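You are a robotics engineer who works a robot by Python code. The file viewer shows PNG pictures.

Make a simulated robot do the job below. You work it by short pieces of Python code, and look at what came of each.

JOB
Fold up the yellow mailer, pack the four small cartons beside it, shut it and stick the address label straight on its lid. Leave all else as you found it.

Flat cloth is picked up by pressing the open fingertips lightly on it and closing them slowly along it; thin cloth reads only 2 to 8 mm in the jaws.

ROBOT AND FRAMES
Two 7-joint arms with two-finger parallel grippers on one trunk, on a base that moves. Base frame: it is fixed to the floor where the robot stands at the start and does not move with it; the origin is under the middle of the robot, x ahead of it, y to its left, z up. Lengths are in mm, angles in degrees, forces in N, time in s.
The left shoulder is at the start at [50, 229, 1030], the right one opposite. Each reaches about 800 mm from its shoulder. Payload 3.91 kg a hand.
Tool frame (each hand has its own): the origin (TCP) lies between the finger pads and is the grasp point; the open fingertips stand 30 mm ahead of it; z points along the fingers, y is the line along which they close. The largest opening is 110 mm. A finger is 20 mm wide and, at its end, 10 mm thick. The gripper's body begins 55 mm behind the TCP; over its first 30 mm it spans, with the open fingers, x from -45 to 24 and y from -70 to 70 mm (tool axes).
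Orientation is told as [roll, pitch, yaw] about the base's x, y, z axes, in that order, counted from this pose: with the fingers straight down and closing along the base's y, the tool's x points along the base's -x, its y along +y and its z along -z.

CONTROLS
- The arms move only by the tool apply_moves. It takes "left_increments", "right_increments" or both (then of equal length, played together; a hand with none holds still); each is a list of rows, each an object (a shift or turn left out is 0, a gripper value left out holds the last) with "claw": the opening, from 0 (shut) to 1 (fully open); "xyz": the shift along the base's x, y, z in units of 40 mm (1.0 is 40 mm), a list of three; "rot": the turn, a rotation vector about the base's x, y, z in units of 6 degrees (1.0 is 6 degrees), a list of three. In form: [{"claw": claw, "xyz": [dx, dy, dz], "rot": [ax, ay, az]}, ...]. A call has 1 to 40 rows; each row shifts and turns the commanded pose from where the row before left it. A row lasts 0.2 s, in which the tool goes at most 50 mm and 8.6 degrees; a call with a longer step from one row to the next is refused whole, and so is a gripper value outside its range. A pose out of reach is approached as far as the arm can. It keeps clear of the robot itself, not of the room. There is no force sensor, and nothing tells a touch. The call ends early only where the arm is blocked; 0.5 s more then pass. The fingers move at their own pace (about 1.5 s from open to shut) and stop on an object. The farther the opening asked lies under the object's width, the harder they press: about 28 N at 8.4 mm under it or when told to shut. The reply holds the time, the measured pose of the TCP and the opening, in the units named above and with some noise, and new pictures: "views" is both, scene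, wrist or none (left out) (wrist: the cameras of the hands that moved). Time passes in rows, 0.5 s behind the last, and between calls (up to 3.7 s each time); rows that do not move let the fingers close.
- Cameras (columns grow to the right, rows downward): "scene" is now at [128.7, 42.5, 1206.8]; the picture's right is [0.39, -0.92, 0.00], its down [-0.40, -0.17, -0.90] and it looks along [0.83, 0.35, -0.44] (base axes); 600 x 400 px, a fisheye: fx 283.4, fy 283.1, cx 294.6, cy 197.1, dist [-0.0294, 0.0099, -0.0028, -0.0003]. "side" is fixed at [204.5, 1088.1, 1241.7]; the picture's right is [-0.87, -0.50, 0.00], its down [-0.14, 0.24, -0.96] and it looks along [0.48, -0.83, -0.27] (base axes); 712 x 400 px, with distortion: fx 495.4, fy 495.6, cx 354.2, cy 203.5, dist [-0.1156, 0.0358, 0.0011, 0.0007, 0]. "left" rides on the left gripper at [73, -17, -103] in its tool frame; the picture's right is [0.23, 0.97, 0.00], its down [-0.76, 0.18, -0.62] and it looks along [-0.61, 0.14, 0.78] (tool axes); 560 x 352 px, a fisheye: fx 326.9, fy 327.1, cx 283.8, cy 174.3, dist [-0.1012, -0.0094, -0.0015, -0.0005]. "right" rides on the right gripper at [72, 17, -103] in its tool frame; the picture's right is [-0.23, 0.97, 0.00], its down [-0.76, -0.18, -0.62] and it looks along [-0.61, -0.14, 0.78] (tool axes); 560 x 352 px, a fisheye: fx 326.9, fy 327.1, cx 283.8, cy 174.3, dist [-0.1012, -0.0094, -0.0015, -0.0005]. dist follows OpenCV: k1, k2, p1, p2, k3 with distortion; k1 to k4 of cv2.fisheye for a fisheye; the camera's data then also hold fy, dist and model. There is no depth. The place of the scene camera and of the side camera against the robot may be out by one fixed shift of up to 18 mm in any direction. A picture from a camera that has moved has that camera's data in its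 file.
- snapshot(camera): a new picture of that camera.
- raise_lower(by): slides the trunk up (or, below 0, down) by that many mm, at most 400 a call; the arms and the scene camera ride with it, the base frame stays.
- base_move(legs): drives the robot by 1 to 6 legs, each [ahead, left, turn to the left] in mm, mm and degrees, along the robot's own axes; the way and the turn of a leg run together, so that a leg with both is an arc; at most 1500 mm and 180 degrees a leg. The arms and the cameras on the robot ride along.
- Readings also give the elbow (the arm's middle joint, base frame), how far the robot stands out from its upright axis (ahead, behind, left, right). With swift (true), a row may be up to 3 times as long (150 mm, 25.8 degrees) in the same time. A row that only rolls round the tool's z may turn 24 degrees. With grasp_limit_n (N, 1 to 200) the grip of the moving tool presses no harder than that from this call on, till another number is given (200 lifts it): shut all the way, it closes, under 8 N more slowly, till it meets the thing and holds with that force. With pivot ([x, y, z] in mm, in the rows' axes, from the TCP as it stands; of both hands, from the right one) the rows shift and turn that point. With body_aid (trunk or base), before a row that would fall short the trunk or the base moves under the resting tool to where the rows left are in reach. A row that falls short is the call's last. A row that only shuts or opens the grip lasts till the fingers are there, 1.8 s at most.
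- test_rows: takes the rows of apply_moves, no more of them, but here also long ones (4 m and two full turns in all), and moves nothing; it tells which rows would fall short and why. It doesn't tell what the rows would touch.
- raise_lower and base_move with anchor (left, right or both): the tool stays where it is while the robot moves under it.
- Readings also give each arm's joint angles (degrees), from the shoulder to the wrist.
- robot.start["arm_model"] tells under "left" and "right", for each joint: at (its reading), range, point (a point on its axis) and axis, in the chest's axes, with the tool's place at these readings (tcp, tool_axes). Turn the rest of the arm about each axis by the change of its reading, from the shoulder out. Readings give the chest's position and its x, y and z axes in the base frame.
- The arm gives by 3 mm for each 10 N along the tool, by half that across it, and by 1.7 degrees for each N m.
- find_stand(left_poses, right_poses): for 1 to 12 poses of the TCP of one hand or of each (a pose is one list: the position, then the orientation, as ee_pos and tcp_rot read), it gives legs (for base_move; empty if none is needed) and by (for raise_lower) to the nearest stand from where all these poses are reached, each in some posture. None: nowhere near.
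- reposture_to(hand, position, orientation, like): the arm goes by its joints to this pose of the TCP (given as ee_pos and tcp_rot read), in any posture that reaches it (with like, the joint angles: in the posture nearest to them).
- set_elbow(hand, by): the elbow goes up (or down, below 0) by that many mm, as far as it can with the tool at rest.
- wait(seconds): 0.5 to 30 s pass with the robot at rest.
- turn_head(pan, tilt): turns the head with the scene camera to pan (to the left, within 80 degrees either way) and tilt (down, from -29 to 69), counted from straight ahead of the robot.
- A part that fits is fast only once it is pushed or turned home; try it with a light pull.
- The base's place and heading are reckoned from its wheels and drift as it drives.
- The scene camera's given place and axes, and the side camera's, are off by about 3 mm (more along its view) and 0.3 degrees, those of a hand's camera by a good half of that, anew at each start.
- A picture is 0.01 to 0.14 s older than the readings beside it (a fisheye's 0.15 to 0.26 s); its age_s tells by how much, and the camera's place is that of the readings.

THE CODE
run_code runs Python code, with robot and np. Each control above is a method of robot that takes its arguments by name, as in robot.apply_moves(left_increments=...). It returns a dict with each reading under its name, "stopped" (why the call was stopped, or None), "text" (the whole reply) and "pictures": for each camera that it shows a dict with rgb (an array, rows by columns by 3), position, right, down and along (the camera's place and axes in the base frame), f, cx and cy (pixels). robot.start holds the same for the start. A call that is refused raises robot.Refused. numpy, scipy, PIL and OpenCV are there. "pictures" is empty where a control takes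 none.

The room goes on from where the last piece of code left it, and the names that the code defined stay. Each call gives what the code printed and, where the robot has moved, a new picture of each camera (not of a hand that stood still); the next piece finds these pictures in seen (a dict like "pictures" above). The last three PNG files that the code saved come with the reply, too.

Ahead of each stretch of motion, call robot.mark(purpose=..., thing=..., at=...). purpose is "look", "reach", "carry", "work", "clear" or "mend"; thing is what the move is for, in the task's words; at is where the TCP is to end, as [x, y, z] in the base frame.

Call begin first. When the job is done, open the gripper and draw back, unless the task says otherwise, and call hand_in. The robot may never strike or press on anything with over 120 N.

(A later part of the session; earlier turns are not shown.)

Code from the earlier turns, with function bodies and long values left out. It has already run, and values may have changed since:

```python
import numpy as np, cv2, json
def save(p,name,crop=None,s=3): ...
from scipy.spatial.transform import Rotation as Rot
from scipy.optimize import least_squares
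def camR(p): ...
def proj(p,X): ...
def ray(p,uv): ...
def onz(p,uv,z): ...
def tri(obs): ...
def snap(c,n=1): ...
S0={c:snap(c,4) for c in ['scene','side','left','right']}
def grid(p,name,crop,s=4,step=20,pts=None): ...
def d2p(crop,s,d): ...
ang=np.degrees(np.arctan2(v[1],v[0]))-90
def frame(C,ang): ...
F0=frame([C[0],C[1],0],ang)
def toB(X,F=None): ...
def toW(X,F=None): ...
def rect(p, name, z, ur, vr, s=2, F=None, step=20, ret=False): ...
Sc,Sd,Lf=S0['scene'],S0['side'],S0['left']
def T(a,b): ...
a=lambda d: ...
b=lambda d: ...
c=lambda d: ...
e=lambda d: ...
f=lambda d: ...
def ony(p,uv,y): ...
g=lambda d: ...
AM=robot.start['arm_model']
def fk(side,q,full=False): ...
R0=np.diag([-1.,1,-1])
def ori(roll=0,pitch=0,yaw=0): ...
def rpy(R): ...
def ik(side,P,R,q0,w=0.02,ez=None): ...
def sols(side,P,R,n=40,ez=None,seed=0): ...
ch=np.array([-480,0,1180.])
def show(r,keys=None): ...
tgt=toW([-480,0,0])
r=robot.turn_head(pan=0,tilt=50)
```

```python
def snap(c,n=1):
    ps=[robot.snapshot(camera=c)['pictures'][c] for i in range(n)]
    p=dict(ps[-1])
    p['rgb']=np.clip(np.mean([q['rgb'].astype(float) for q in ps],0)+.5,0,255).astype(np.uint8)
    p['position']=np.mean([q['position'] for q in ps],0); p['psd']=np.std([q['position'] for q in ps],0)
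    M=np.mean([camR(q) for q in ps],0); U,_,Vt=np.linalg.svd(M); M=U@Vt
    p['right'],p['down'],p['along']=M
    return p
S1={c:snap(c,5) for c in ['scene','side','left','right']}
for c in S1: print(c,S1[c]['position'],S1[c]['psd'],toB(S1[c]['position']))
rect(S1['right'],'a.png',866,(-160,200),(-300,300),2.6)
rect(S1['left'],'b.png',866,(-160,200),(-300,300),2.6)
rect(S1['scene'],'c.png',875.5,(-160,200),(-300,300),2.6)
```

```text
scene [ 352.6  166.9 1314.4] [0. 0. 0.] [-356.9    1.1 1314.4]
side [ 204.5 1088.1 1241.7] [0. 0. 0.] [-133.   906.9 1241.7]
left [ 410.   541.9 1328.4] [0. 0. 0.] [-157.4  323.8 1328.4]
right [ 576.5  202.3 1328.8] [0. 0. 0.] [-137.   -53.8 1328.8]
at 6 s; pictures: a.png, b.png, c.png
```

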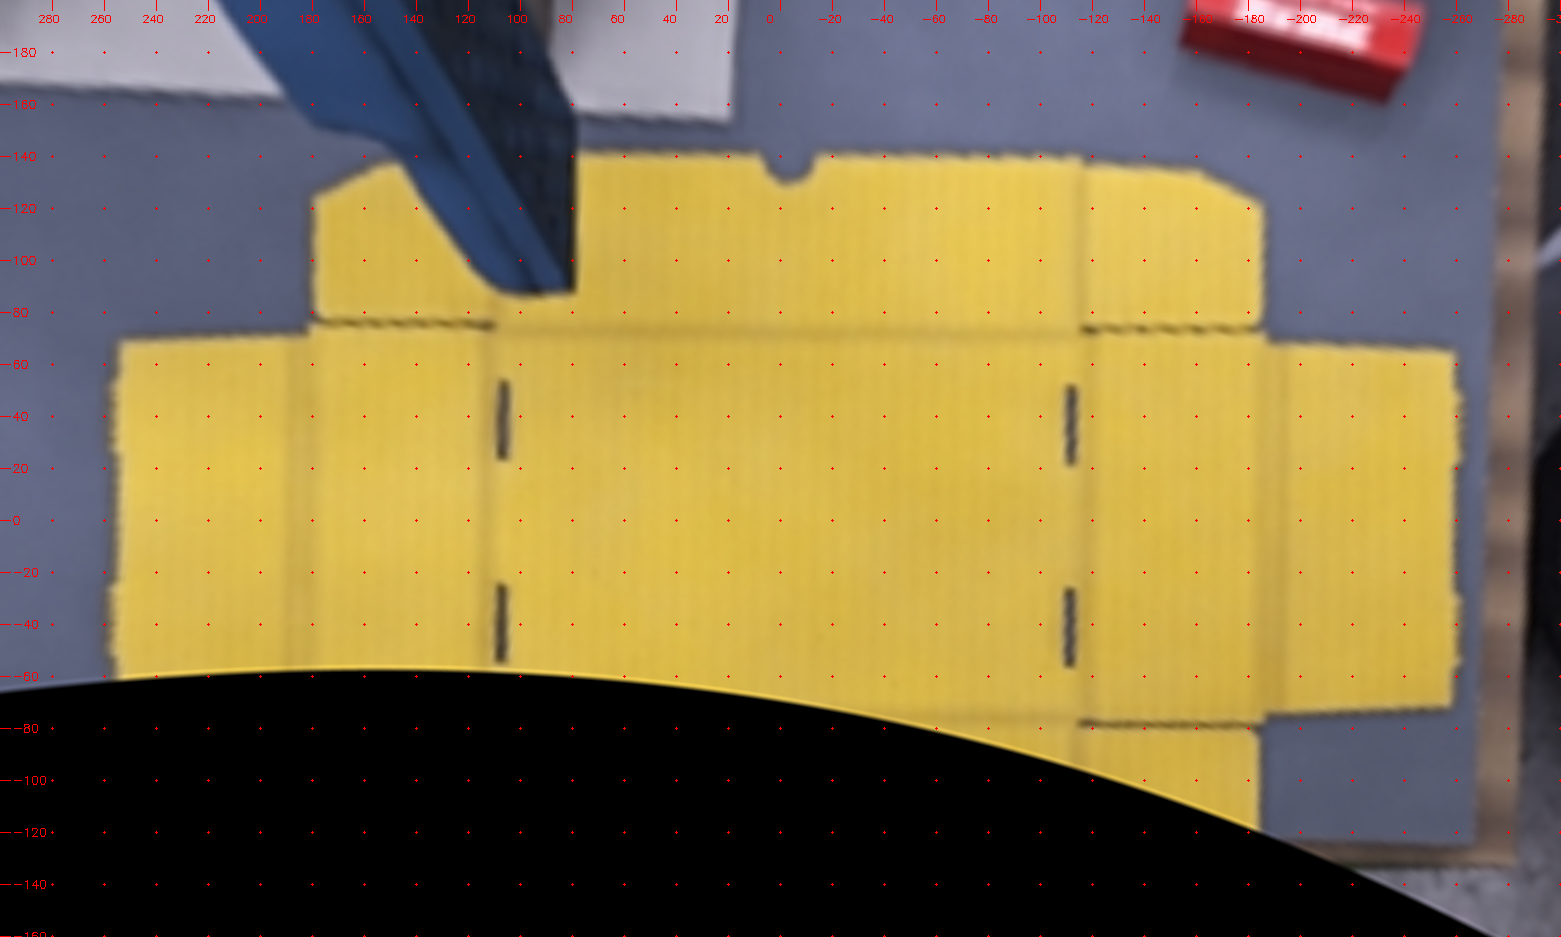

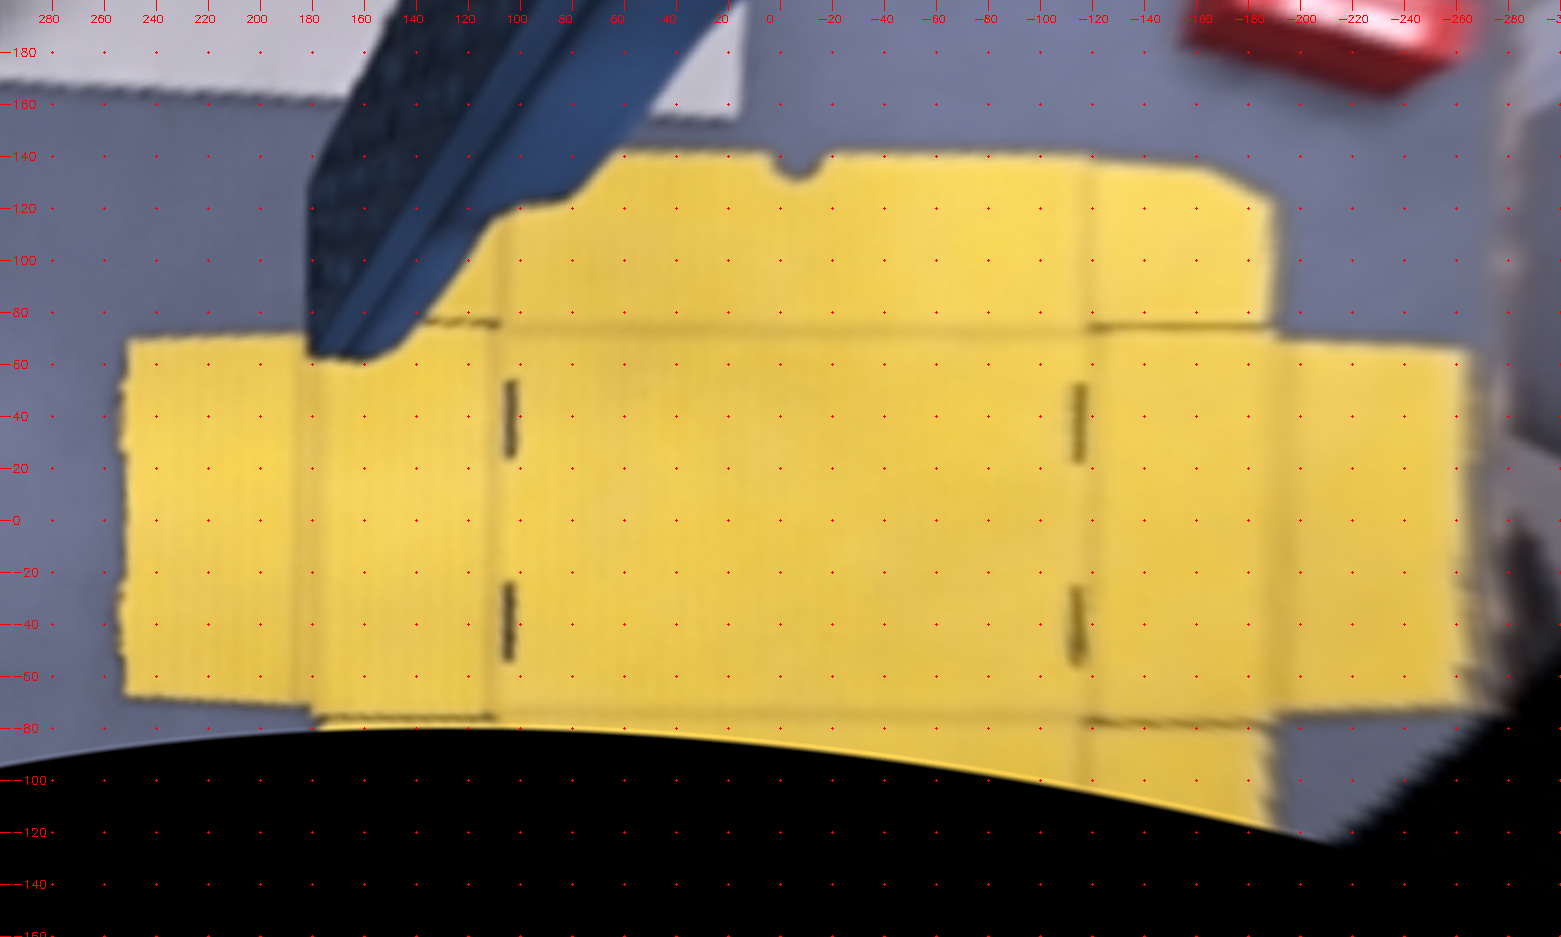

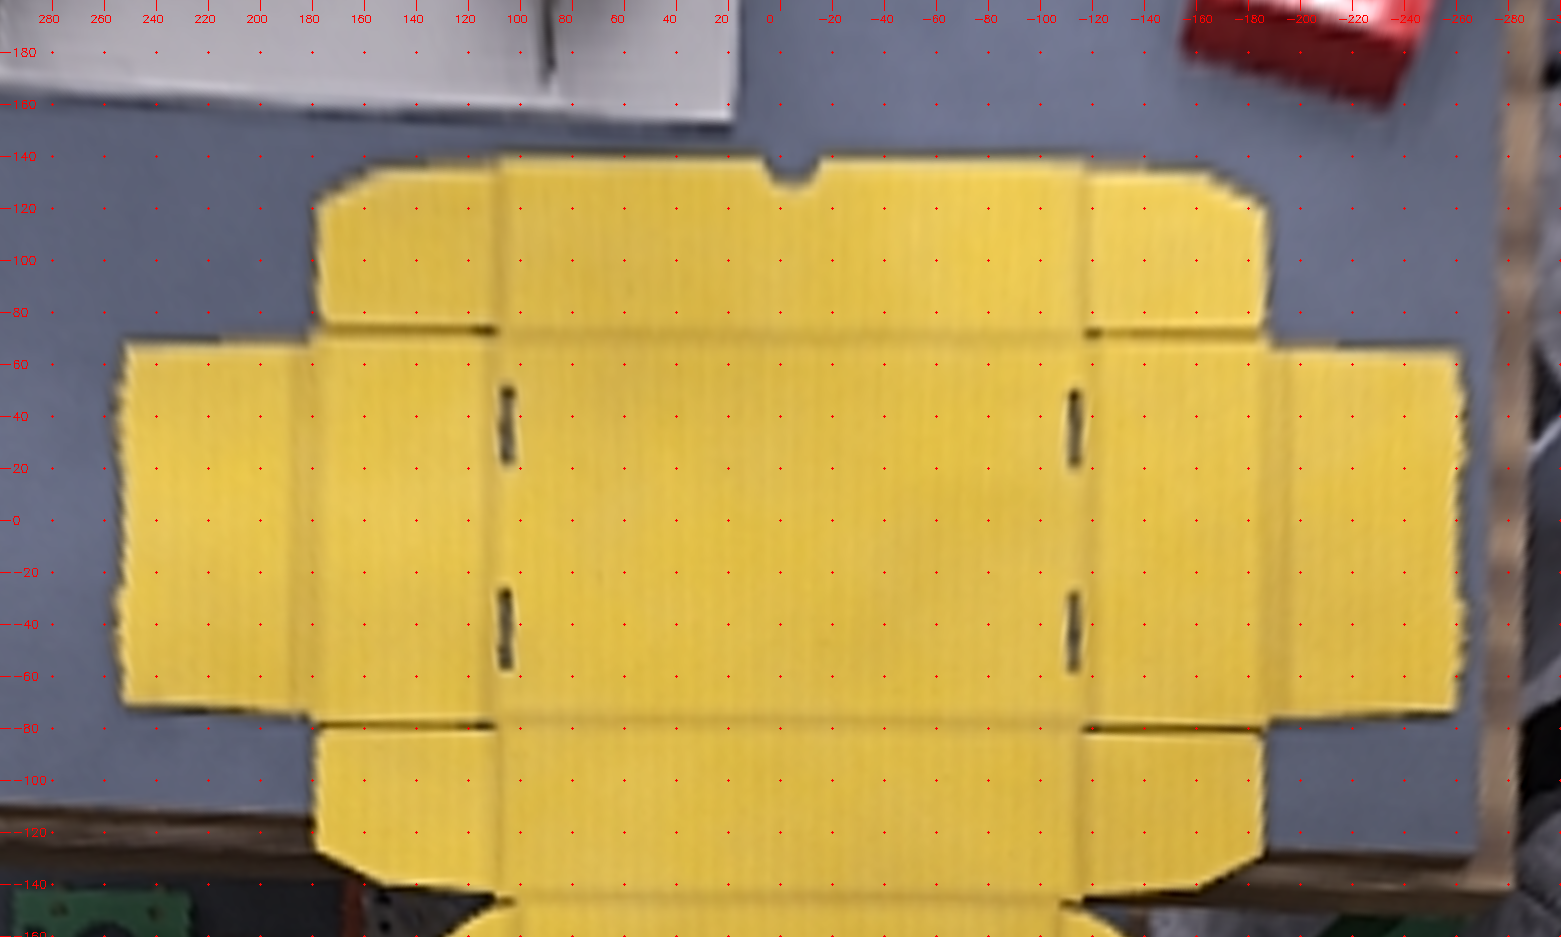

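```python
Fold=F0
F0=frame(toW([-1,-4,0]),ang-0.4); ANG=ang-0.4
ZM=863.0   # mat height guess
last=r
def RB(R): return F0[1].T@R          # box-frame orientation -> base
def W(p): return toW([p[0],p[1],p[2]+ZM])
def Bx(X): b=toB(X); b[...,2]-=ZM; return b
def chest(r=None):
    r=r or last; return np.array(r['chest position']),np.array(r['chest axes']).T
def ikB(side,p,R,q0,ez=None,w=0.02):
    c,A=chest(); return ik(side,A.T@(W(p)-c),A.T@RB(R),q0,w=w,ez=ez)
def fkB(side,q):
    c,A=chest(); P,R,pts,_=fk(side,q,True); return Bx(A@P+c),F0[1]@A@R,Bx(pts@A.T+c)
def Rx(a): return Rot.from_euler('x',a,degrees=True).as_matrix()
def Ry(a): return Rot.from_euler('y',a,degrees=True).as_matrix()
def Rz(a): return Rot.from_euler('z',a,degrees=True).as_matrix()
print(last['chest axes'])
RL=Rx(-10)@ori(0,0,-90); print(RL)
RR=Ry(2.5)@ori(0,0,90); print(RR)
qL,e=ikB('left',[-5,75,150],RL,[99,20,-120,92,99,-62,-20],ez=40); print(qL,e)
qR,e=ikB('right',[80,-65,130],RR,[99,5,-120,60,110,-62,-48],ez=10); print(qR,e)
for side,q1 in (('left',qL),('right',qR)):
    q0=np.array(last[side+'_joint angles'])
    for s in np.linspace(0,1,11):
        p,R,pts=fkB(side,q0+(q1-q0)*s); print(side,round(s,1),p,R[:,2]*10,'wrist',pts[5],'elb',pts[3])
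```

```text
[[0.9226, 0.3858, 0.0], [-0.3858, 0.9226, 0.0], [0.0, 0.0, 1.0]]
[[-0.   1.   0. ]
 [ 1.   0.  -0.2]
 [-0.2 -0.  -1. ]]
[[-0. -1. -0.]
 [-1.  0.  0.]
 [ 0.  0. -1.]]
[ 98.9  30.4 -97.9  96.3 101.6 -76.8 -25.7] 0.0033190271998607274
[ 92.3  14.2 -93.4  64.8  95.1 -90.  -39.5] 0.006832393558178511
left 0.0 [-86.6 344.4 361.8] [  0.  -0. -10.] wrist [-86.8 344.4 551.8] elb [-358.   466.4  507.6]
left 0.1 [-98.5 406.8 343.3] [ 0.7 -1.1 -9.9] wrist [-111.6  428.5  531.6] elb [-397.3  499.3  470.2]
left 0.2 [-105.7  443.7  305.7] [ 1.2 -2.4 -9.6] wrist [-128.5  489.4  488.7] elb [-419.4  523.3  420.9]
left 0.3 [-100.7  450.6  258.2] [ 1.5 -3.7 -9.2] wrist [-128.3  520.3  432.8] elb [-421.3  537.3  367.2]
left 0.4 [-82.6 427.1 212.5] [ 1.4 -4.8 -8.7] wrist [-108.9  518.5  377. ] elb [-402.7  540.8  317.1]
left 0.5 [-56.6 377.7 177.6] [ 1.  -5.6 -8.2] wrist [-75.1 485.  333.4] elb [-366.5  533.8  278. ]
left 0.6 [-31.1 310.6 157.6] [ 0.3 -6.  -8. ] wrist [-37.  425.1 309.1] elb [-318.4  516.7  255.7]
left 0.7 [-13.4 236.2 150.3] [-0.4 -5.8 -8.1] wrist [ -6.  347.2 304.4] elb [-265.3  490.5  253.5]
left 0.8 [ -6.1 165.9 149.9] [-0.9 -5.  -8.6] wrist [ 10.  261.5 313.3] elb [-215.   456.5  271.7]
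left 0.9 [ -5.9 109.8 150.3] [-0.8 -3.6 -9.3] wrist [  8.8 178.7 326.7] elb [-174.6  416.1  307.6]
left 1.0 [ -5.  75. 150.] [ 0.  -1.7 -9.8] wrist [ -5.  108.  337.1] elb [-149.5  371.   356.6]
right 0.0 [-62.7 -68.3 362.4] [ -0.   0. -10.] wrist [-62.7 -68.4 552.4] elb [-146.6 -324.4  418.9]
right 0.1 [-85.3   7.5 363.3] [-2.3  3.8 -8.9] wrist [-41.5 -65.  533.3] elb [-142.2 -320.3  410.4]
right 0.2 [-93.8  71.1 398.5] [-3.8  7.  -6. ] wrist [-21.5 -62.3 512.9] elb [-138.2 -316.2  401.8]
right 0.3 [-68.2 113.2 449.5] [-3.4  9.1 -2.2] wrist [ -2.8 -60.2 491.3] elb [-134.4 -312.1  392.9]
right 0.4 [ -4.8 129.1 488.4] [-1.   9.9  1. ] wrist [ 14.5 -58.9 468.6] elb [-131.  -308.   383.9]
right 0.5 [ 81.4 119.2 490.2] [2.7 9.3 2.4] wrist [ 30.5 -58.2 445.1] elb [-127.9 -303.9  374.7]
right 0.6 [162.8  89.  444.2] [6.2 7.7 1.2] wrist [ 45.  -58.2 420.8] elb [-125.2 -299.8  365.4]
right 0.7 [211.1  47.4 359. ] [ 8.1  5.6 -1.9] wrist [ 58.  -58.9 396. ] elb [-122.9 -295.8  356. ]
right 0.8 [209.4   3.9 259.3] [ 7.4  3.4 -5.9] wrist [ 69.6 -60.3 370.8] elb [-120.9 -291.7  346.4]
right 0.9 [159.3 -34.3 175.1] [ 4.2  1.5 -9. ] wrist [ 79.6 -62.4 345.3] elb [-119.2 -287.7  336.8]
right 1.0 [ 80. -65. 130.] [ -0.4   0.  -10. ] wrist [ 88.3 -65.  319.8] elb [-118.  -283.7  327.1]
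at 6 s; pictures: none, as the robot has not moved
```

```python
def axes(z,y):
    z=np.array(z,float); z/=np.linalg.norm(z); y=np.array(y,float); y-=z*(y@z); y/=np.linalg.norm(y); return np.stack([np.cross(y,z),y,z],1)
def allsol(side,p,R,ezs=(-150,-60,30),n=10):
    c,A=chest()
    for ez in ezs:
        for q in sols(side,A.T@(W(p)-c),A.T@RB(R),n,ez): 
            if q[1]<85: print('   ez',ez,q,'elb',fkB(side,q)[2][3])
tests={'front yaw-90':([88,-85,30],ori(0,0,-90)),
'lid cam far':([-262,-115,0],axes([0,1,0],[0,0,-1])),
'lid cam near':([-262,-115,0],axes([0,1,0],[0,0,1])),
'lid end cam far':([-140,-115,125],Ry(35)@axes([0,1,0],[0,0,-1])),
'lid end cam near':([-140,-115,125],Ry(35)@axes([0,1,0],[0,0,1])),
'side0':([0,-205,30],ori(0,0,0)),'side180':([0,-205,30],ori(0,0,180)),
'label a':([200,-215,85],axes([1,0,0],[0,0,1])),'label b':([200,-215,85],axes([1,0,0],[0,0,-1]))}
for k,(p,R) in tests.items():
    print(k,'cam dir',R[:,0]); allsol('right',p,R,n=8)
print('scooter bar',T((S1['scene'],(449,105)),(S1['side'],(298,149))),T((S1['scene'],(487,90)),(S1['side'],(268,143))))
```

```text
front yaw-90 cam dir [-0.  1.  0.]
   ez -150 [  58.5    8.3  -48.7   63.7 -134.9  103.   -51.8] elb [-152.8 -256.8  166.2]
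   ez -150 [  58.5    8.3  -48.7   63.7   45.1 -103.   128.3] elb [-152.8 -256.8  166.2]
   ez -150 [ 47.3 -23.    8.7  63.5 156.7 109.7 -86.9] elb [-199.3 -108.5  136.5]
   ez -150 [  47.3  -23.     8.7   63.5  -23.3 -109.7   93.1] elb [-199.3 -108.5  136.5]
   ez -60 [ 78.5  16.1 -88.4  63.7 -99.3  83.7 -41.9] elb [-125.7 -293.3  256.2]
   ez -60 [ 78.5  16.1 -88.4  63.7  80.8 -83.7 138.1] elb [-125.7 -293.4  256.2]
   ez 30 [  97.8   10.2 -125.9   63.7  -65.7   63.6  -44.7] elb [-116.4 -265.7  346.2]
   ez 30 [  97.8   10.2 -125.9   63.7  114.3  -63.6  135.3] elb [-116.4 -265.8  346.2]
lid cam far cam dir [ 1. -0.  0.]
   ez -150 [ -3.6  64.1 -53.1 114.6 -21.2  46.2 -44.6] elb [-420.3 -499.2  166.2]
   ez -150 [ -3.6  64.1 -53.1 114.6 158.8 -46.2 135.4] elb [-420.4 -499.2  166.2]
   ez -150 [  50.5   65.9 -118.1  114.5 -164.   -45.2  103. ] elb [-318.8 -502.8  218.2]
   ez -60 [  72.4   56.3 -147.   114.6   36.5   51.6  -94.3] elb [-255.3 -478.8  245.4]
   ez -60 [  72.4   56.3 -147.   114.6 -143.5  -51.6   85.7] elb [-255.3 -478.7  245.5]
   ez 30 [  72.6   56.5 -147.   114.8   36.3   51.3  -94.1] elb [-255.9 -479.4  246.3]
   ez 30 [  72.6   56.5 -147.   114.8 -143.7  -51.3   85.9] elb [-255.9 -479.4  246.3]
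lid cam near cam dir [-1.  0.  0.]
   ez -150 [ -3.7  64.1 -53.1 114.6 -21.2  46.2 135.4] elb [-420.4 -499.2  166.2]
   ez -150 [ -3.7  64.1 -53.  114.6 158.8 -46.2 -44.5] elb [-420.5 -499.2  166.2]
   ez -150 [  50.5   65.9 -118.1  114.5 -164.   -45.2  -77. ] elb [-318.9 -502.9  218.2]
   ez -60 [  72.4   56.3 -147.   114.6   36.5   51.6   85.7] elb [-255.4 -478.8  245.5]
   ez -60 [  72.4   56.3 -147.   114.6 -143.5  -51.6  -94.3] elb [-255.3 -478.8  245.5]
   ez 30 [  72.6   56.5 -147.   114.8   36.3   51.3   85.9] elb [-256.  -479.4  246.3]
   ez 30 [  72.6   56.5 -147.   114.8 -143.7  -51.3  -94.1] elb [-255.9 -479.4  246.3]
lid end cam far cam dir [ 0.8  0.  -0.6]
   ez -150 [ 13.7  61.6 -38.9 117.5 -29.9  47.7  27.3] elb [-370.2 -494.   166.2]
   ez -150 [  13.7   61.6  -38.9  117.6  150.1  -47.7 -152.7] elb [-370.2 -494.   166.2]
   ez -150 [   3.2  -10.7   22.9  117.6   90.8 -115.  -116.2] elb [-387.7 -177.3   11.6]
   ez -60 [ 62.2  70.1 -97.2 117.5   3.7  42.7  -2.3] elb [-314.4 -511.8  256.2]
   ez -60 [  30.4   67.9  -60.   117.7  164.   -43.9 -164.7] elb [-346.9 -507.7  206.8]
   ez -60 [   3.2  -10.7   22.9  117.6   90.7 -115.  -116.2] elb [-387.7 -177.    11.7]
   ez 30 [ 102.4   58.8 -147.   117.6   34.8   49.7  -29.5] elb [-253.2 -486.4  336.4]
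   ez 30 [   3.2  -10.8   22.9  117.6   90.7 -115.  -116.2] elb [-387.6 -176.7   11.7]
lid end cam near cam dir [-0.8  0.   0.6]
   ez -150 [  13.7   61.6  -38.9  117.6  -29.9   47.7 -152.7] elb [-370.2 -494.   166.2]
   ez -150 [ 13.7  61.7 -38.9 117.6 150.1 -47.7  27.3] elb [-370.3 -494.   166.2]
   ez -60 [  43.1   69.7  -74.9  117.6   -7.7   42.9 -172. ] elb [-333.4 -511.2  228.1]
   ez -60 [ 30.4  67.9 -60.  117.7 164.  -43.9  15.3] elb [-347.  -507.7  206.8]
   ez -60 [  81.4   67.8 -119.9  117.6 -164.   -44.   -13.3] elb [-292.5 -507.4  286.4]
   ez 30 [ 102.4   58.8 -147.   117.6 -145.2  -49.7  -29.5] elb [-253.3 -486.4  336.5]
side0 cam dir [-1.  0.  0.]
   ez -150 [  51.2   38.   -53.5   96.9 -118.9  102.2 -134. ] elb [-217.7 -405.3  166.2]
   ez -60 [  74.9   44.6  -86.9   96.9 -101.6   83.9 -127.3] elb [-195.9 -430.2  256.2]
   ez 30 [  99.3   40.1 -120.6   96.9  -85.4   64.8 -126.1] elb [-176.3 -413.3  346.2]
side180 cam dir [ 1. -0.  0.]
   ez -150 [  51.2   38.   -53.5   96.9 -118.9  102.2   46. ] elb [-217.7 -405.3  166.2]
   ez -150 [  51.2   38.1  -53.5   96.9   61.1 -102.2 -134. ] elb [-217.7 -405.3  166.2]
   ez -60 [  74.9   44.6  -86.9   96.9 -101.6   83.9   52.7] elb [-195.9 -430.2  256.2]
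   ez -60 [  74.9   44.6  -86.9   96.9   78.4  -83.8 -127.3] elb [-195.9 -430.2  256.2]
   ez 30 [  99.3   40.1 -120.6   96.9  -85.4   64.8   53.9] elb [-176.3 -413.3  346.2]
   ez 30 [  99.3   40.1 -120.6   96.9   94.6  -64.8 -126.1] elb [-176.3 -413.3  346.2]
label a cam dir [0. 1. 0.]
   ez -150 [  28.   -23.    28.4   80.5 -137.5   22.5 -163.3] elb [-272.3 -114.6   69.1]
   ez -150 [  53.4   37.4  -76.6   80.6  -41.4  -44.9 -160. ] elb [-212.9 -399.7  166.2]
   ez -150 [ 28.  -23.   28.4  80.4  42.5 -22.5  16.7] elb [-272.3 -114.6   69.1]
   ez -60 [  78.9   34.8 -117.3   80.6  -30.4  -57.6 -137.9] elb [-165.2 -389.4  256.2]
   ez 30 [  94.3   22.6 -147.    80.7  -17.9  -65.3 -118.5] elb [-132.3 -336.   321.1]
label b cam dir [ 0. -1.  0.]
   ez -150 [  28.   -23.    28.5   80.5 -137.4   22.5   16.6] elb [-272.3 -114.6   69.1]
   ez -150 [ 53.4  37.4 -76.6  80.6 -41.4 -44.9  20. ] elb [-212.9 -399.7  166.2]
   ez -150 [  28.   -23.    28.4   80.4   42.6  -22.5 -163.3] elb [-272.3 -114.6   69.1]
   ez -60 [  78.9   34.8 -117.3   80.6  -30.5  -57.6   42.1] elb [-165.2 -389.4  256.2]
   ez 30 [  94.3   22.6 -147.    80.6  -17.9  -65.3   61.5] elb [-132.3 -336.   321. ]
scooter bar (array([ 169.8, -355.7, 1022.4]), 1.0) (array([ 323.9, -584.1, 1006.4]), 7.8)
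at 6 s; pictures: none, as the robot has not moved
```

```python
from scipy.interpolate import PchipInterpolator
from scipy.spatial.transform import Slerp
cmd={}
def meas(side,r=None):
    r=r or last; return np.array(r[side+'_ee_pos'],float),ori(*r[side+'_tcp_rot'])
def sync(side):
    P,R=meas(side); cmd[side]=[P,R,cmd[side][2] if side in cmd else 110.]
def cur(side): return Bx(cmd[side][0]),F0[1]@cmd[side][1]
def wp(p=None,R=None,c=None,v=35,tip=None,n=None,w=7.5): return dict(p=p,R=R,c=c,v=v,tip=tip,n=n,w=w)
def plan(side,wps,N=None,start=None):
    P,R,c=start or cmd[side]; Ps=[P];Rs=[R];cs=[c];ts=[0.]
    for k in wps:
        Rn=RB(k['R']) if k['R'] is not None else Rs[-1]
        cn=k['c'] if k['c'] is not None else cs[-1]
        if k['p'] is None: Pn=Ps[-1]
        else:
            Pn=W(np.array(k['p'],float))
            if k['tip'] is not None: Pn=Pn-Rn@np.array(k['tip'],float)
        d=np.linalg.norm(Pn-Ps[-1]); a=np.degrees(Rot.from_matrix(Rn@Rs[-1].T).magnitude())
        dt=k['n'] or max(d/k['v'],a/k['w'],0.05)
        Ps.append(Pn);Rs.append(Rn);cs.append(cn);ts.append(ts[-1]+dt)
    ts=np.array(ts); n=N or int(np.ceil(ts[-1]-1e-6))
    while True:
        tt=np.linspace(0,ts[-1],n+1); tt[-1]=ts[-1]
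        PP=PchipInterpolator(ts,np.array(Ps))(tt); RRr=Slerp(ts,Rot.from_matrix(np.array(Rs)))(tt).as_matrix(); cc=np.interp(tt,ts,cs)
        if np.linalg.norm(np.diff(PP,axis=0),axis=1).max()<49.5: break
        n+=1
    return PP,RRr,cc
def torows(PP,RRr,cc):
    rows=[]
    for i in range(1,len(PP)):
        row=dict(xyz=[float(x) for x in (PP[i]-PP[i-1])/40],rot=[float(x) for x in np.degrees(Rot.from_matrix(RRr[i]@RRr[i-1].T).as_rotvec())/6])
        if abs(cc[i]-cc[i-1])>1e-6: row['claw']=float(np.clip(cc[i]/110,0,1))
        rows.append(row)
    return rows
def status(sides=('left','right')):
    for s in sides:
        P,R=meas(s); dR=np.degrees(Rot.from_matrix(R@cmd[s][1].T).as_rotvec())
        print(s,'tcp',Bx(P),'err',F0[1]@(P-cmd[s][0]),'rot err',F0[1]@dR,'w',last[s+'_width'],'q',np.round(last[s+'_joint angles']),'elb',np.round(Bx(last[s+'_elbow'])))
def go(left=None,right=None,test=False,stretch=True,**kw):
    global last
    pl={s:plan(s,w) for s,w in (('left',left),('right',right)) if w}
    N=max(len(p[0])-1 for p in pl.values())
    if stretch: pl={s:plan(s,w,N) for s,w in (('left',left),('right',right)) if w}
    N=max(len(p[0])-1 for p in pl.values())
    rows={s:torows(*p) for s,p in pl.items()}
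    for s in rows: rows[s]+= [dict(xyz=[0,0,0]) for i in range(N-len(rows[s]))]
    if test:
        k=int(np.ceil(N/40)); rr={}
        for s,p in pl.items():
            idx=np.minimum(list(range(0,N,k))+[N],len(p[0])-1); rr[s+'_increments']=torows(p[0][idx],p[1][idx],p[2][idx])
        t=robot.test_rows(**rr); print(N,'rows;',t['text']); return pl
    for i in range(0,N,40):
        last=robot.apply_moves(**{s+'_increments':r[i:i+40] for s,r in rows.items()},**kw)
        for s,p in pl.items():
            j=min(i+40,len(p[0])-1); cmd[s]=[p[0][j],p[1][j],p[2][j]]
        if last['stopped']:
            print('STOPPED',last['stopped'],'\n',last['text']); status(); 
            for s in pl: sync(s)
            return False
    print('t',last['t'],N,'rows'); status(pl.keys()); return True
def mark(purpose,thing,p): robot.mark(purpose=purpose,thing=thing,at=[round(float(x),1) for x in W(np.array(p,float))])
sync('left'); sync('right')
pL=[-5,85,110]
qL,e=ikB('left',pL,RL,[99,20,-120,92,99,-62,-20],ez=20); print(qL,e)
mark('reach','yellow mailer',[-5,75,30])
last=robot.reposture_to(hand='left',position=[float(x) for x in W(pL)],orientation=[float(x) for x in rpy(RB(RL))],like=[float(x) for x in qL]); show(last)
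cmd['left']=[W(pL),RB(RL),110.]
RR=Ry(2.5)@ori(0,0,-90)
go(right=[wp([94,-85,80],RR)],test=True); status()
```

```text
[  95.    31.8 -100.    97.    97.8  -73.2  -26.4] 0.002990715978703519
t: 10.7
left_ee_pos: [646.0, 379.4, 973.1]
left_tcp_rot: [0.0, -10.1, -67.5]
left_width: 109.7
left_joint angles: [92.1, 32.1, -96.4, 96.7, 95.7, -75.5, -26.4]
left_elbow: [395.0, 593.5, 1187.2]
right_ee_pos: [650.7, 215.4, 1226.8]
right_tcp_rot: [0.1, 0.0, 22.7]
right_width: 110.1
right_joint angles: [109.1, 21.8, -70.9, 90.1, -70.3, 115.0, -104.2]
right_elbow: [673.9, -54.1, 1283.2]
robot x, y, heading: [239.1, 118.2, 22.6]
stands out: [540.0, 295.0, 439.0, 394.0]
chest position: [244.4, 121.0, 1179.7]
head pan, tilt: [0.0, 49.9]
13 rows; every row is in reach
left tcp [ -3.4  86.  110.1] err [1.6 1.  0.1] rot err [-0.1  0.  -0.1] w 109.7 q [ 92.  32. -96.  97.  96. -76. -26.] elb [-153.  380.  324.]
right tcp [-62.1 -67.2 363.8] err [0.  0.1 0. ] rot err [0. 0. 0.] w 110.1 q [ 109.   22.  -71.   90.  -70.  115. -104.] elb [-144. -325.  420.]
at 11 s; pictures: scene, left, side
```

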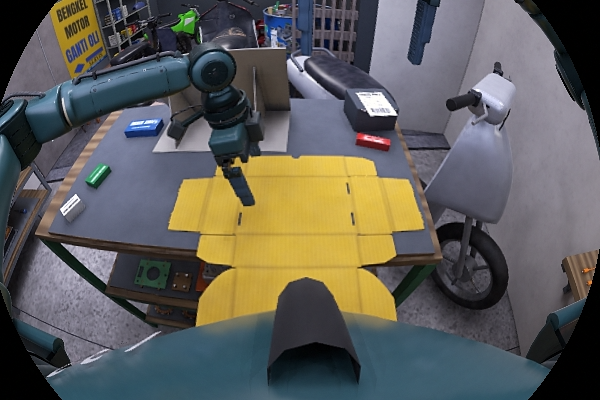

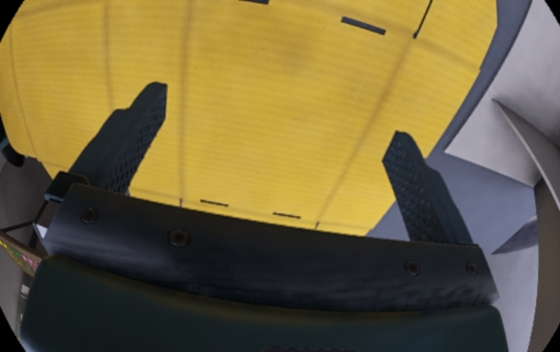

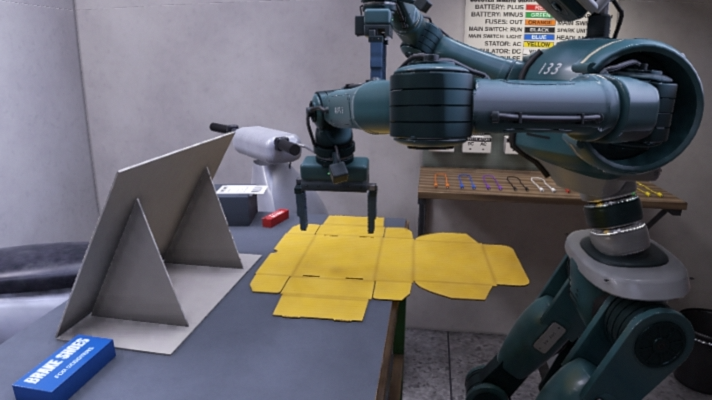

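```python
S2L=snap('left',3); L2=meas('left')
mark('reach','yellow mailer',[94,-85,65])
go(left=[wp([-5,72,48],RL,c=18)],right=[wp([30,-85,190],Ry(1)@ori(0,0,-55)),wp([94,-85,65],RR,v=28)])
S3={c:snap(c,3) for c in ('left','right','scene','side')}; L3=meas('left'); R3=meas('right')
rect(S2L,'a.png',866,(-160,200),(-200,200),3)
rect(S3['right'],'b.png',866,(-100,220),(-300,0),4)
grid(S3['right'],'c.png',(0,0,560,280),3)
```

```text
t 13.8 13 rows
left tcp [-3.8 72.7 48. ] err [1.2 0.7 0. ] rot err [-0.1  0.1 -0.1] w 17.5 q [  87.   29. -100.   94.   91.  -69.  -26.] elb [-144.  364.  297.]
right tcp [ 92.4 -85.4  62.9] err [-1.6 -0.4 -2.1] rot err [ 0.2  0.1 -0.3] w 110.1 q [  90.   14. -102.   60.  -82.   80.  -44.] elb [-117. -282.  306.]
at 14 s; pictures: scene, right, left, side, a.png, b.png, c.png
```

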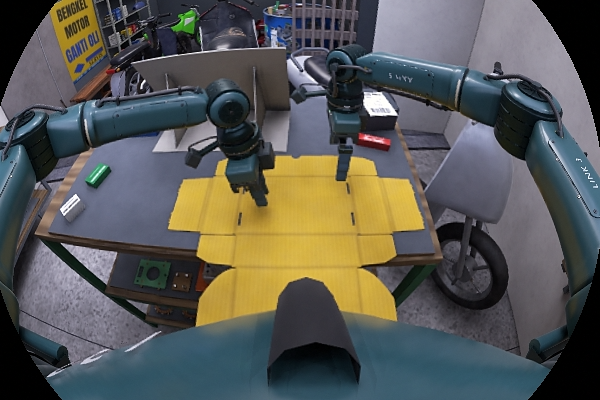

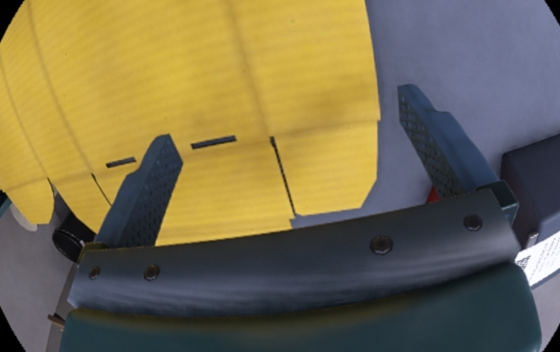

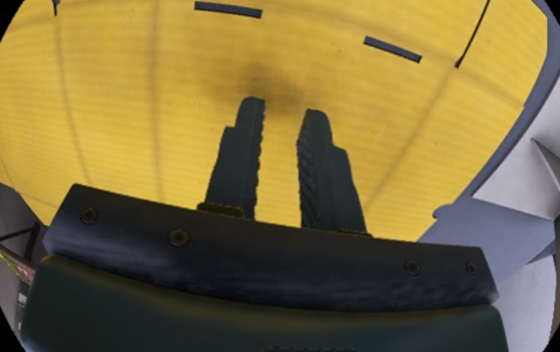

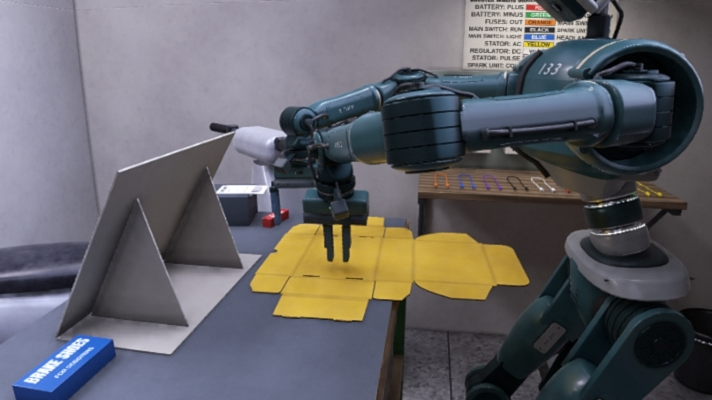

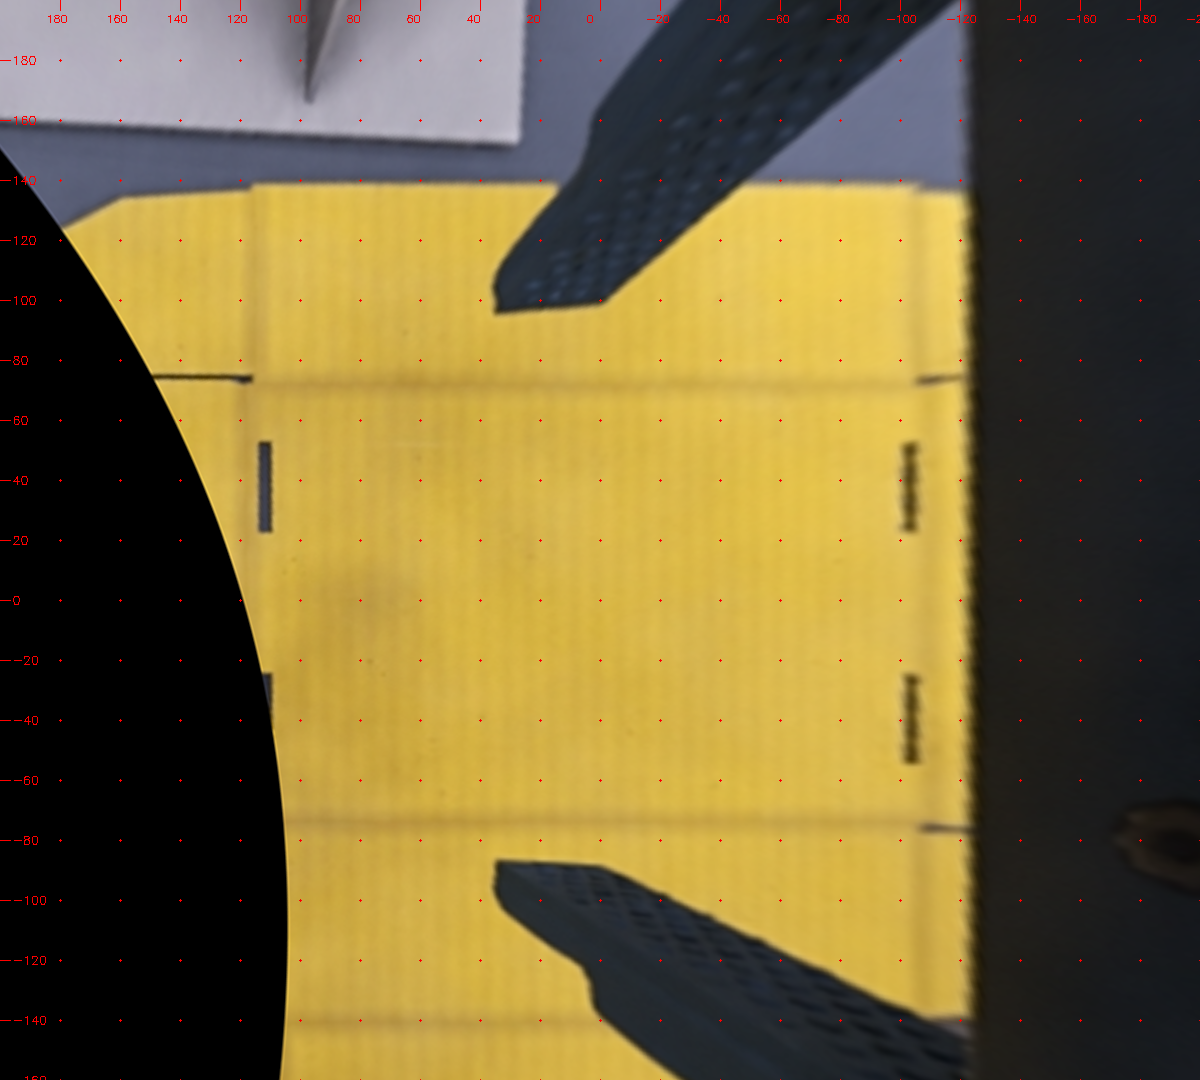

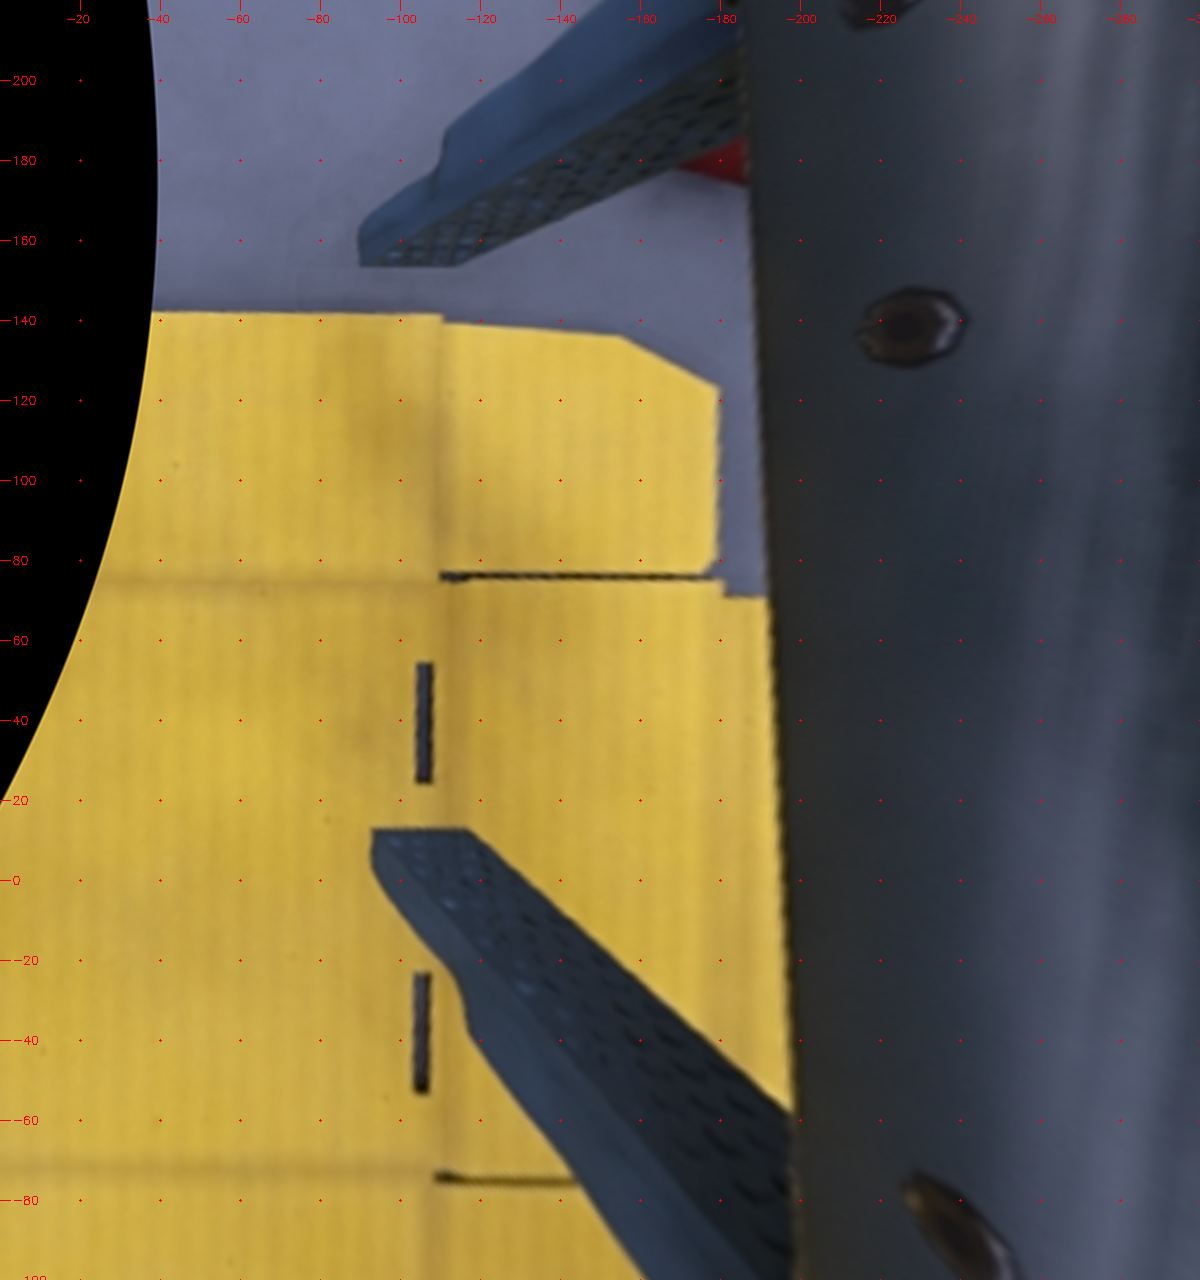

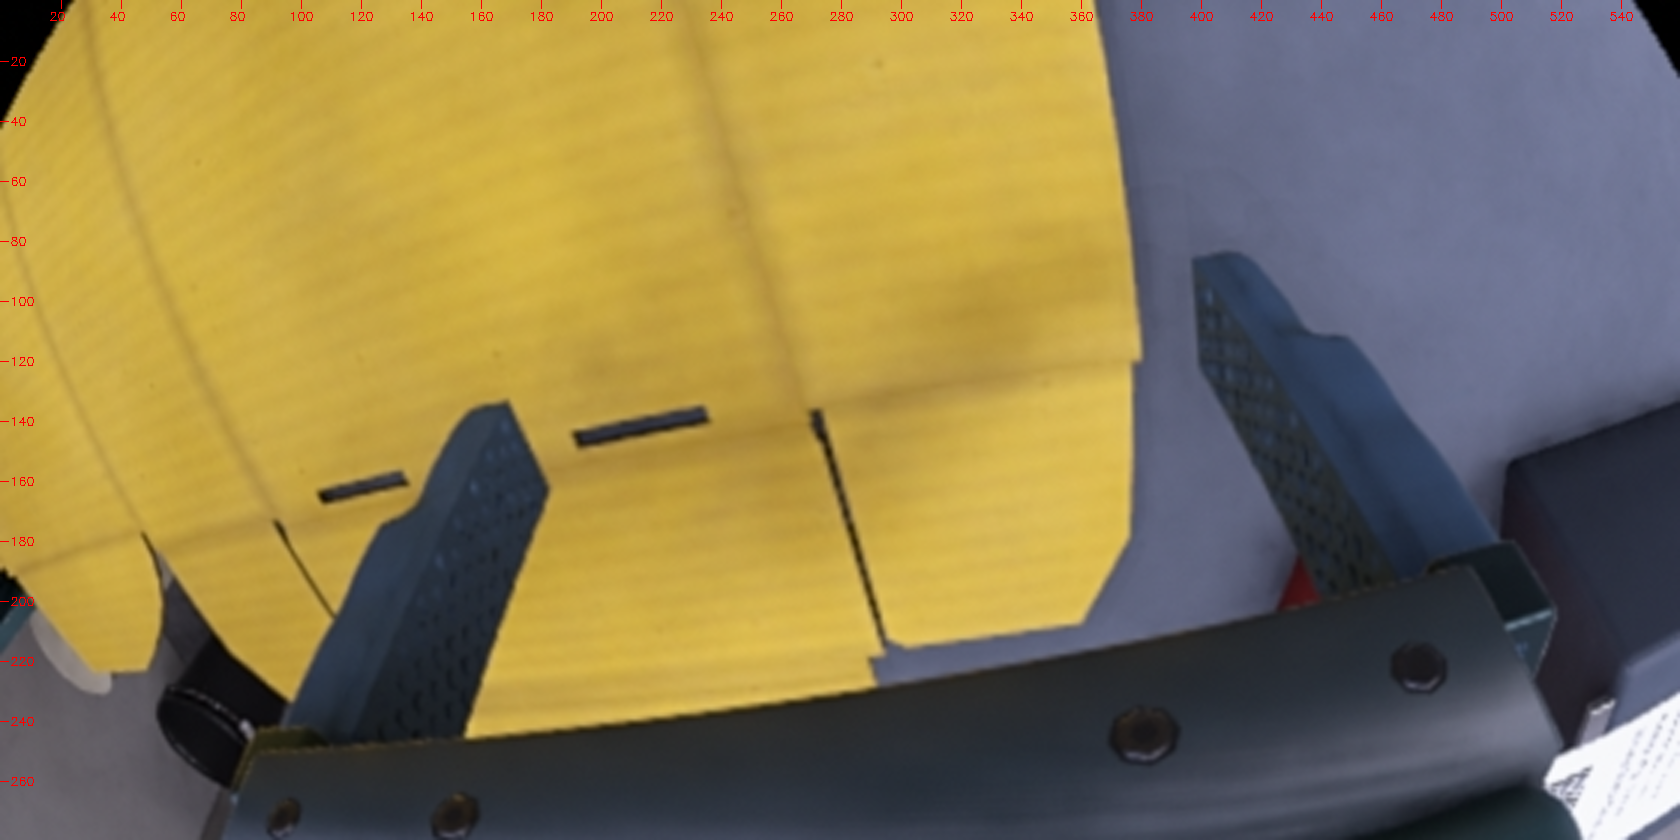

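```python
def slotc(p,z,uv0,rad=(24,11)):
    s=4; im=rect(p,None,z,(uv0[0]-rad[0],uv0[0]+rad[0]),(uv0[1]-rad[1],uv0[1]+rad[1]),s,ret=True).astype(float)
    g=im[...,0]; bg=np.percentile(g,70); d=np.clip(bg-g-0.18*bg,0,None)
    if (g<8).any() or d.sum()==0: return None
    ys,xs=np.mgrid[:g.shape[0],:g.shape[1]]
    # centre across by weight, along by half-level ends
    prof=d.sum(1); on=np.where(prof>0.35*np.percentile(prof[prof>0],60))[0]
    u=uv0[0]+rad[0]-(on[0]+on[-1])/2/s; v=uv0[1]+rad[1]-(d*xs).sum()/d.sum()/s
    L=(on[-1]-on[0])/s
    if not 26<L<35: return None
    return proj(p,toW([u,v,z]))[0],(round(u,1),round(v,1),L)
views=[('L',S1['left'],866,1),('R',S1['right'],866,1),('L',S2L,865,1),('L',S3['left'],865,1),('R',S3['right'],865,1),('S',S1['scene'],875.5,1),('D',S1['side'],875.5,0),('S',S0['scene'],875.5,0),('L',S0['left'],866,0)]
obs=[]
for i,(c,p,z,st) in enumerate(views):
    for su in (-1,1):
        for sv in (-1,1):
            o=slotc(p,z,(39*su,109*sv+2))
            if o is not None: obs.append((i,su,sv,o[0])); print(i,c,su,sv,o[1])
# fingertip corners in hand cameras
def tool_cam(side):
    p=S3[side] if side=='right' else S2L; P,R=R3 if side=='right' else L2
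    return p,P,R
for side in ('left','right'):
    p,P,R=tool_cam(side)
    pts=np.array([[x,y,30] for x in (10,-10) for y in (-55,55)])
    uv=proj(p,P+pts@R.T); print(side,uv, R.T@(p['position']-P))
    grid(p,side+'.png',(130,60,450,190),5,10,uv)
```

```text
0 L -1 -1 (np.float64(-39.1), np.float64(-110.7), np.float64(28.25))
0 L -1 1 (np.float64(-39.0), np.float64(108.2), np.float64(29.0))
0 L 1 -1 (np.float64(39.1), np.float64(-110.8), np.float64(28.75))
0 L 1 1 (np.float64(39.2), np.float64(108.0), np.float64(29.0))
1 R -1 -1 (np.float64(-39.5), np.float64(-107.7), np.float64(29.5))
1 R 1 -1 (np.float64(38.4), np.float64(-107.6), np.float64(29.25))
1 R 1 1 (np.float64(38.6), np.float64(111.0), np.float64(29.25))
2 L -1 -1 (np.float64(-39.8), np.float64(-105.2), np.float64(29.5))
2 L 1 -1 (np.float64(38.0), np.float64(-104.7), np.float64(29.0))
2 L 1 1 (np.float64(38.1), np.float64(111.4), np.float64(30.25))
3 L 1 1 (np.float64(38.2), np.float64(111.2), np.float64(30.0))
4 R 1 -1 (np.float64(38.9), np.float64(-106.7), np.float64(30.25))
5 S -1 -1 (np.float64(-41.2), np.float64(-109.3), np.float64(30.0))
5 S -1 1 (np.float64(-41.6), np.float64(109.4), np.float64(30.75))
5 S 1 -1 (np.float64(37.0), np.float64(-109.1), np.float64(29.0))
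5 S 1 1 (np.float64(37.0), np.float64(109.5), np.float64(29.5))
6 D -1 1 (np.float64(-38.9), np.float64(114.1), np.float64(29.25))
6 D 1 1 (np.float64(39.6), np.float64(113.3), np.float64(28.75))
7 S -1 -1 (np.float64(-36.5), np.float64(-106.1), np.float64(28.0))
7 S -1 1 (np.float64(-39.0), np.float64(113.3), np.float64(28.5))
7 S 1 1 (np.float64(40.2), np.float64(114.2), np.float64(27.0))
8 L -1 1 (np.float64(-40.6), np.float64(111.6), np.float64(28.75))
left [[171.8  81.4]
 [398.9 128.9]
 [169.1 118.8]
 [383.9 160.8]] [  71.1  -17.3 -101.3]
right [[172.3 128.8]
 [394.8  83.5]
 [186.7 160.1]
 [397.3 120. ]] [  73.4   17.  -104.3]
at 14 s; pictures: left.png, right.png
```

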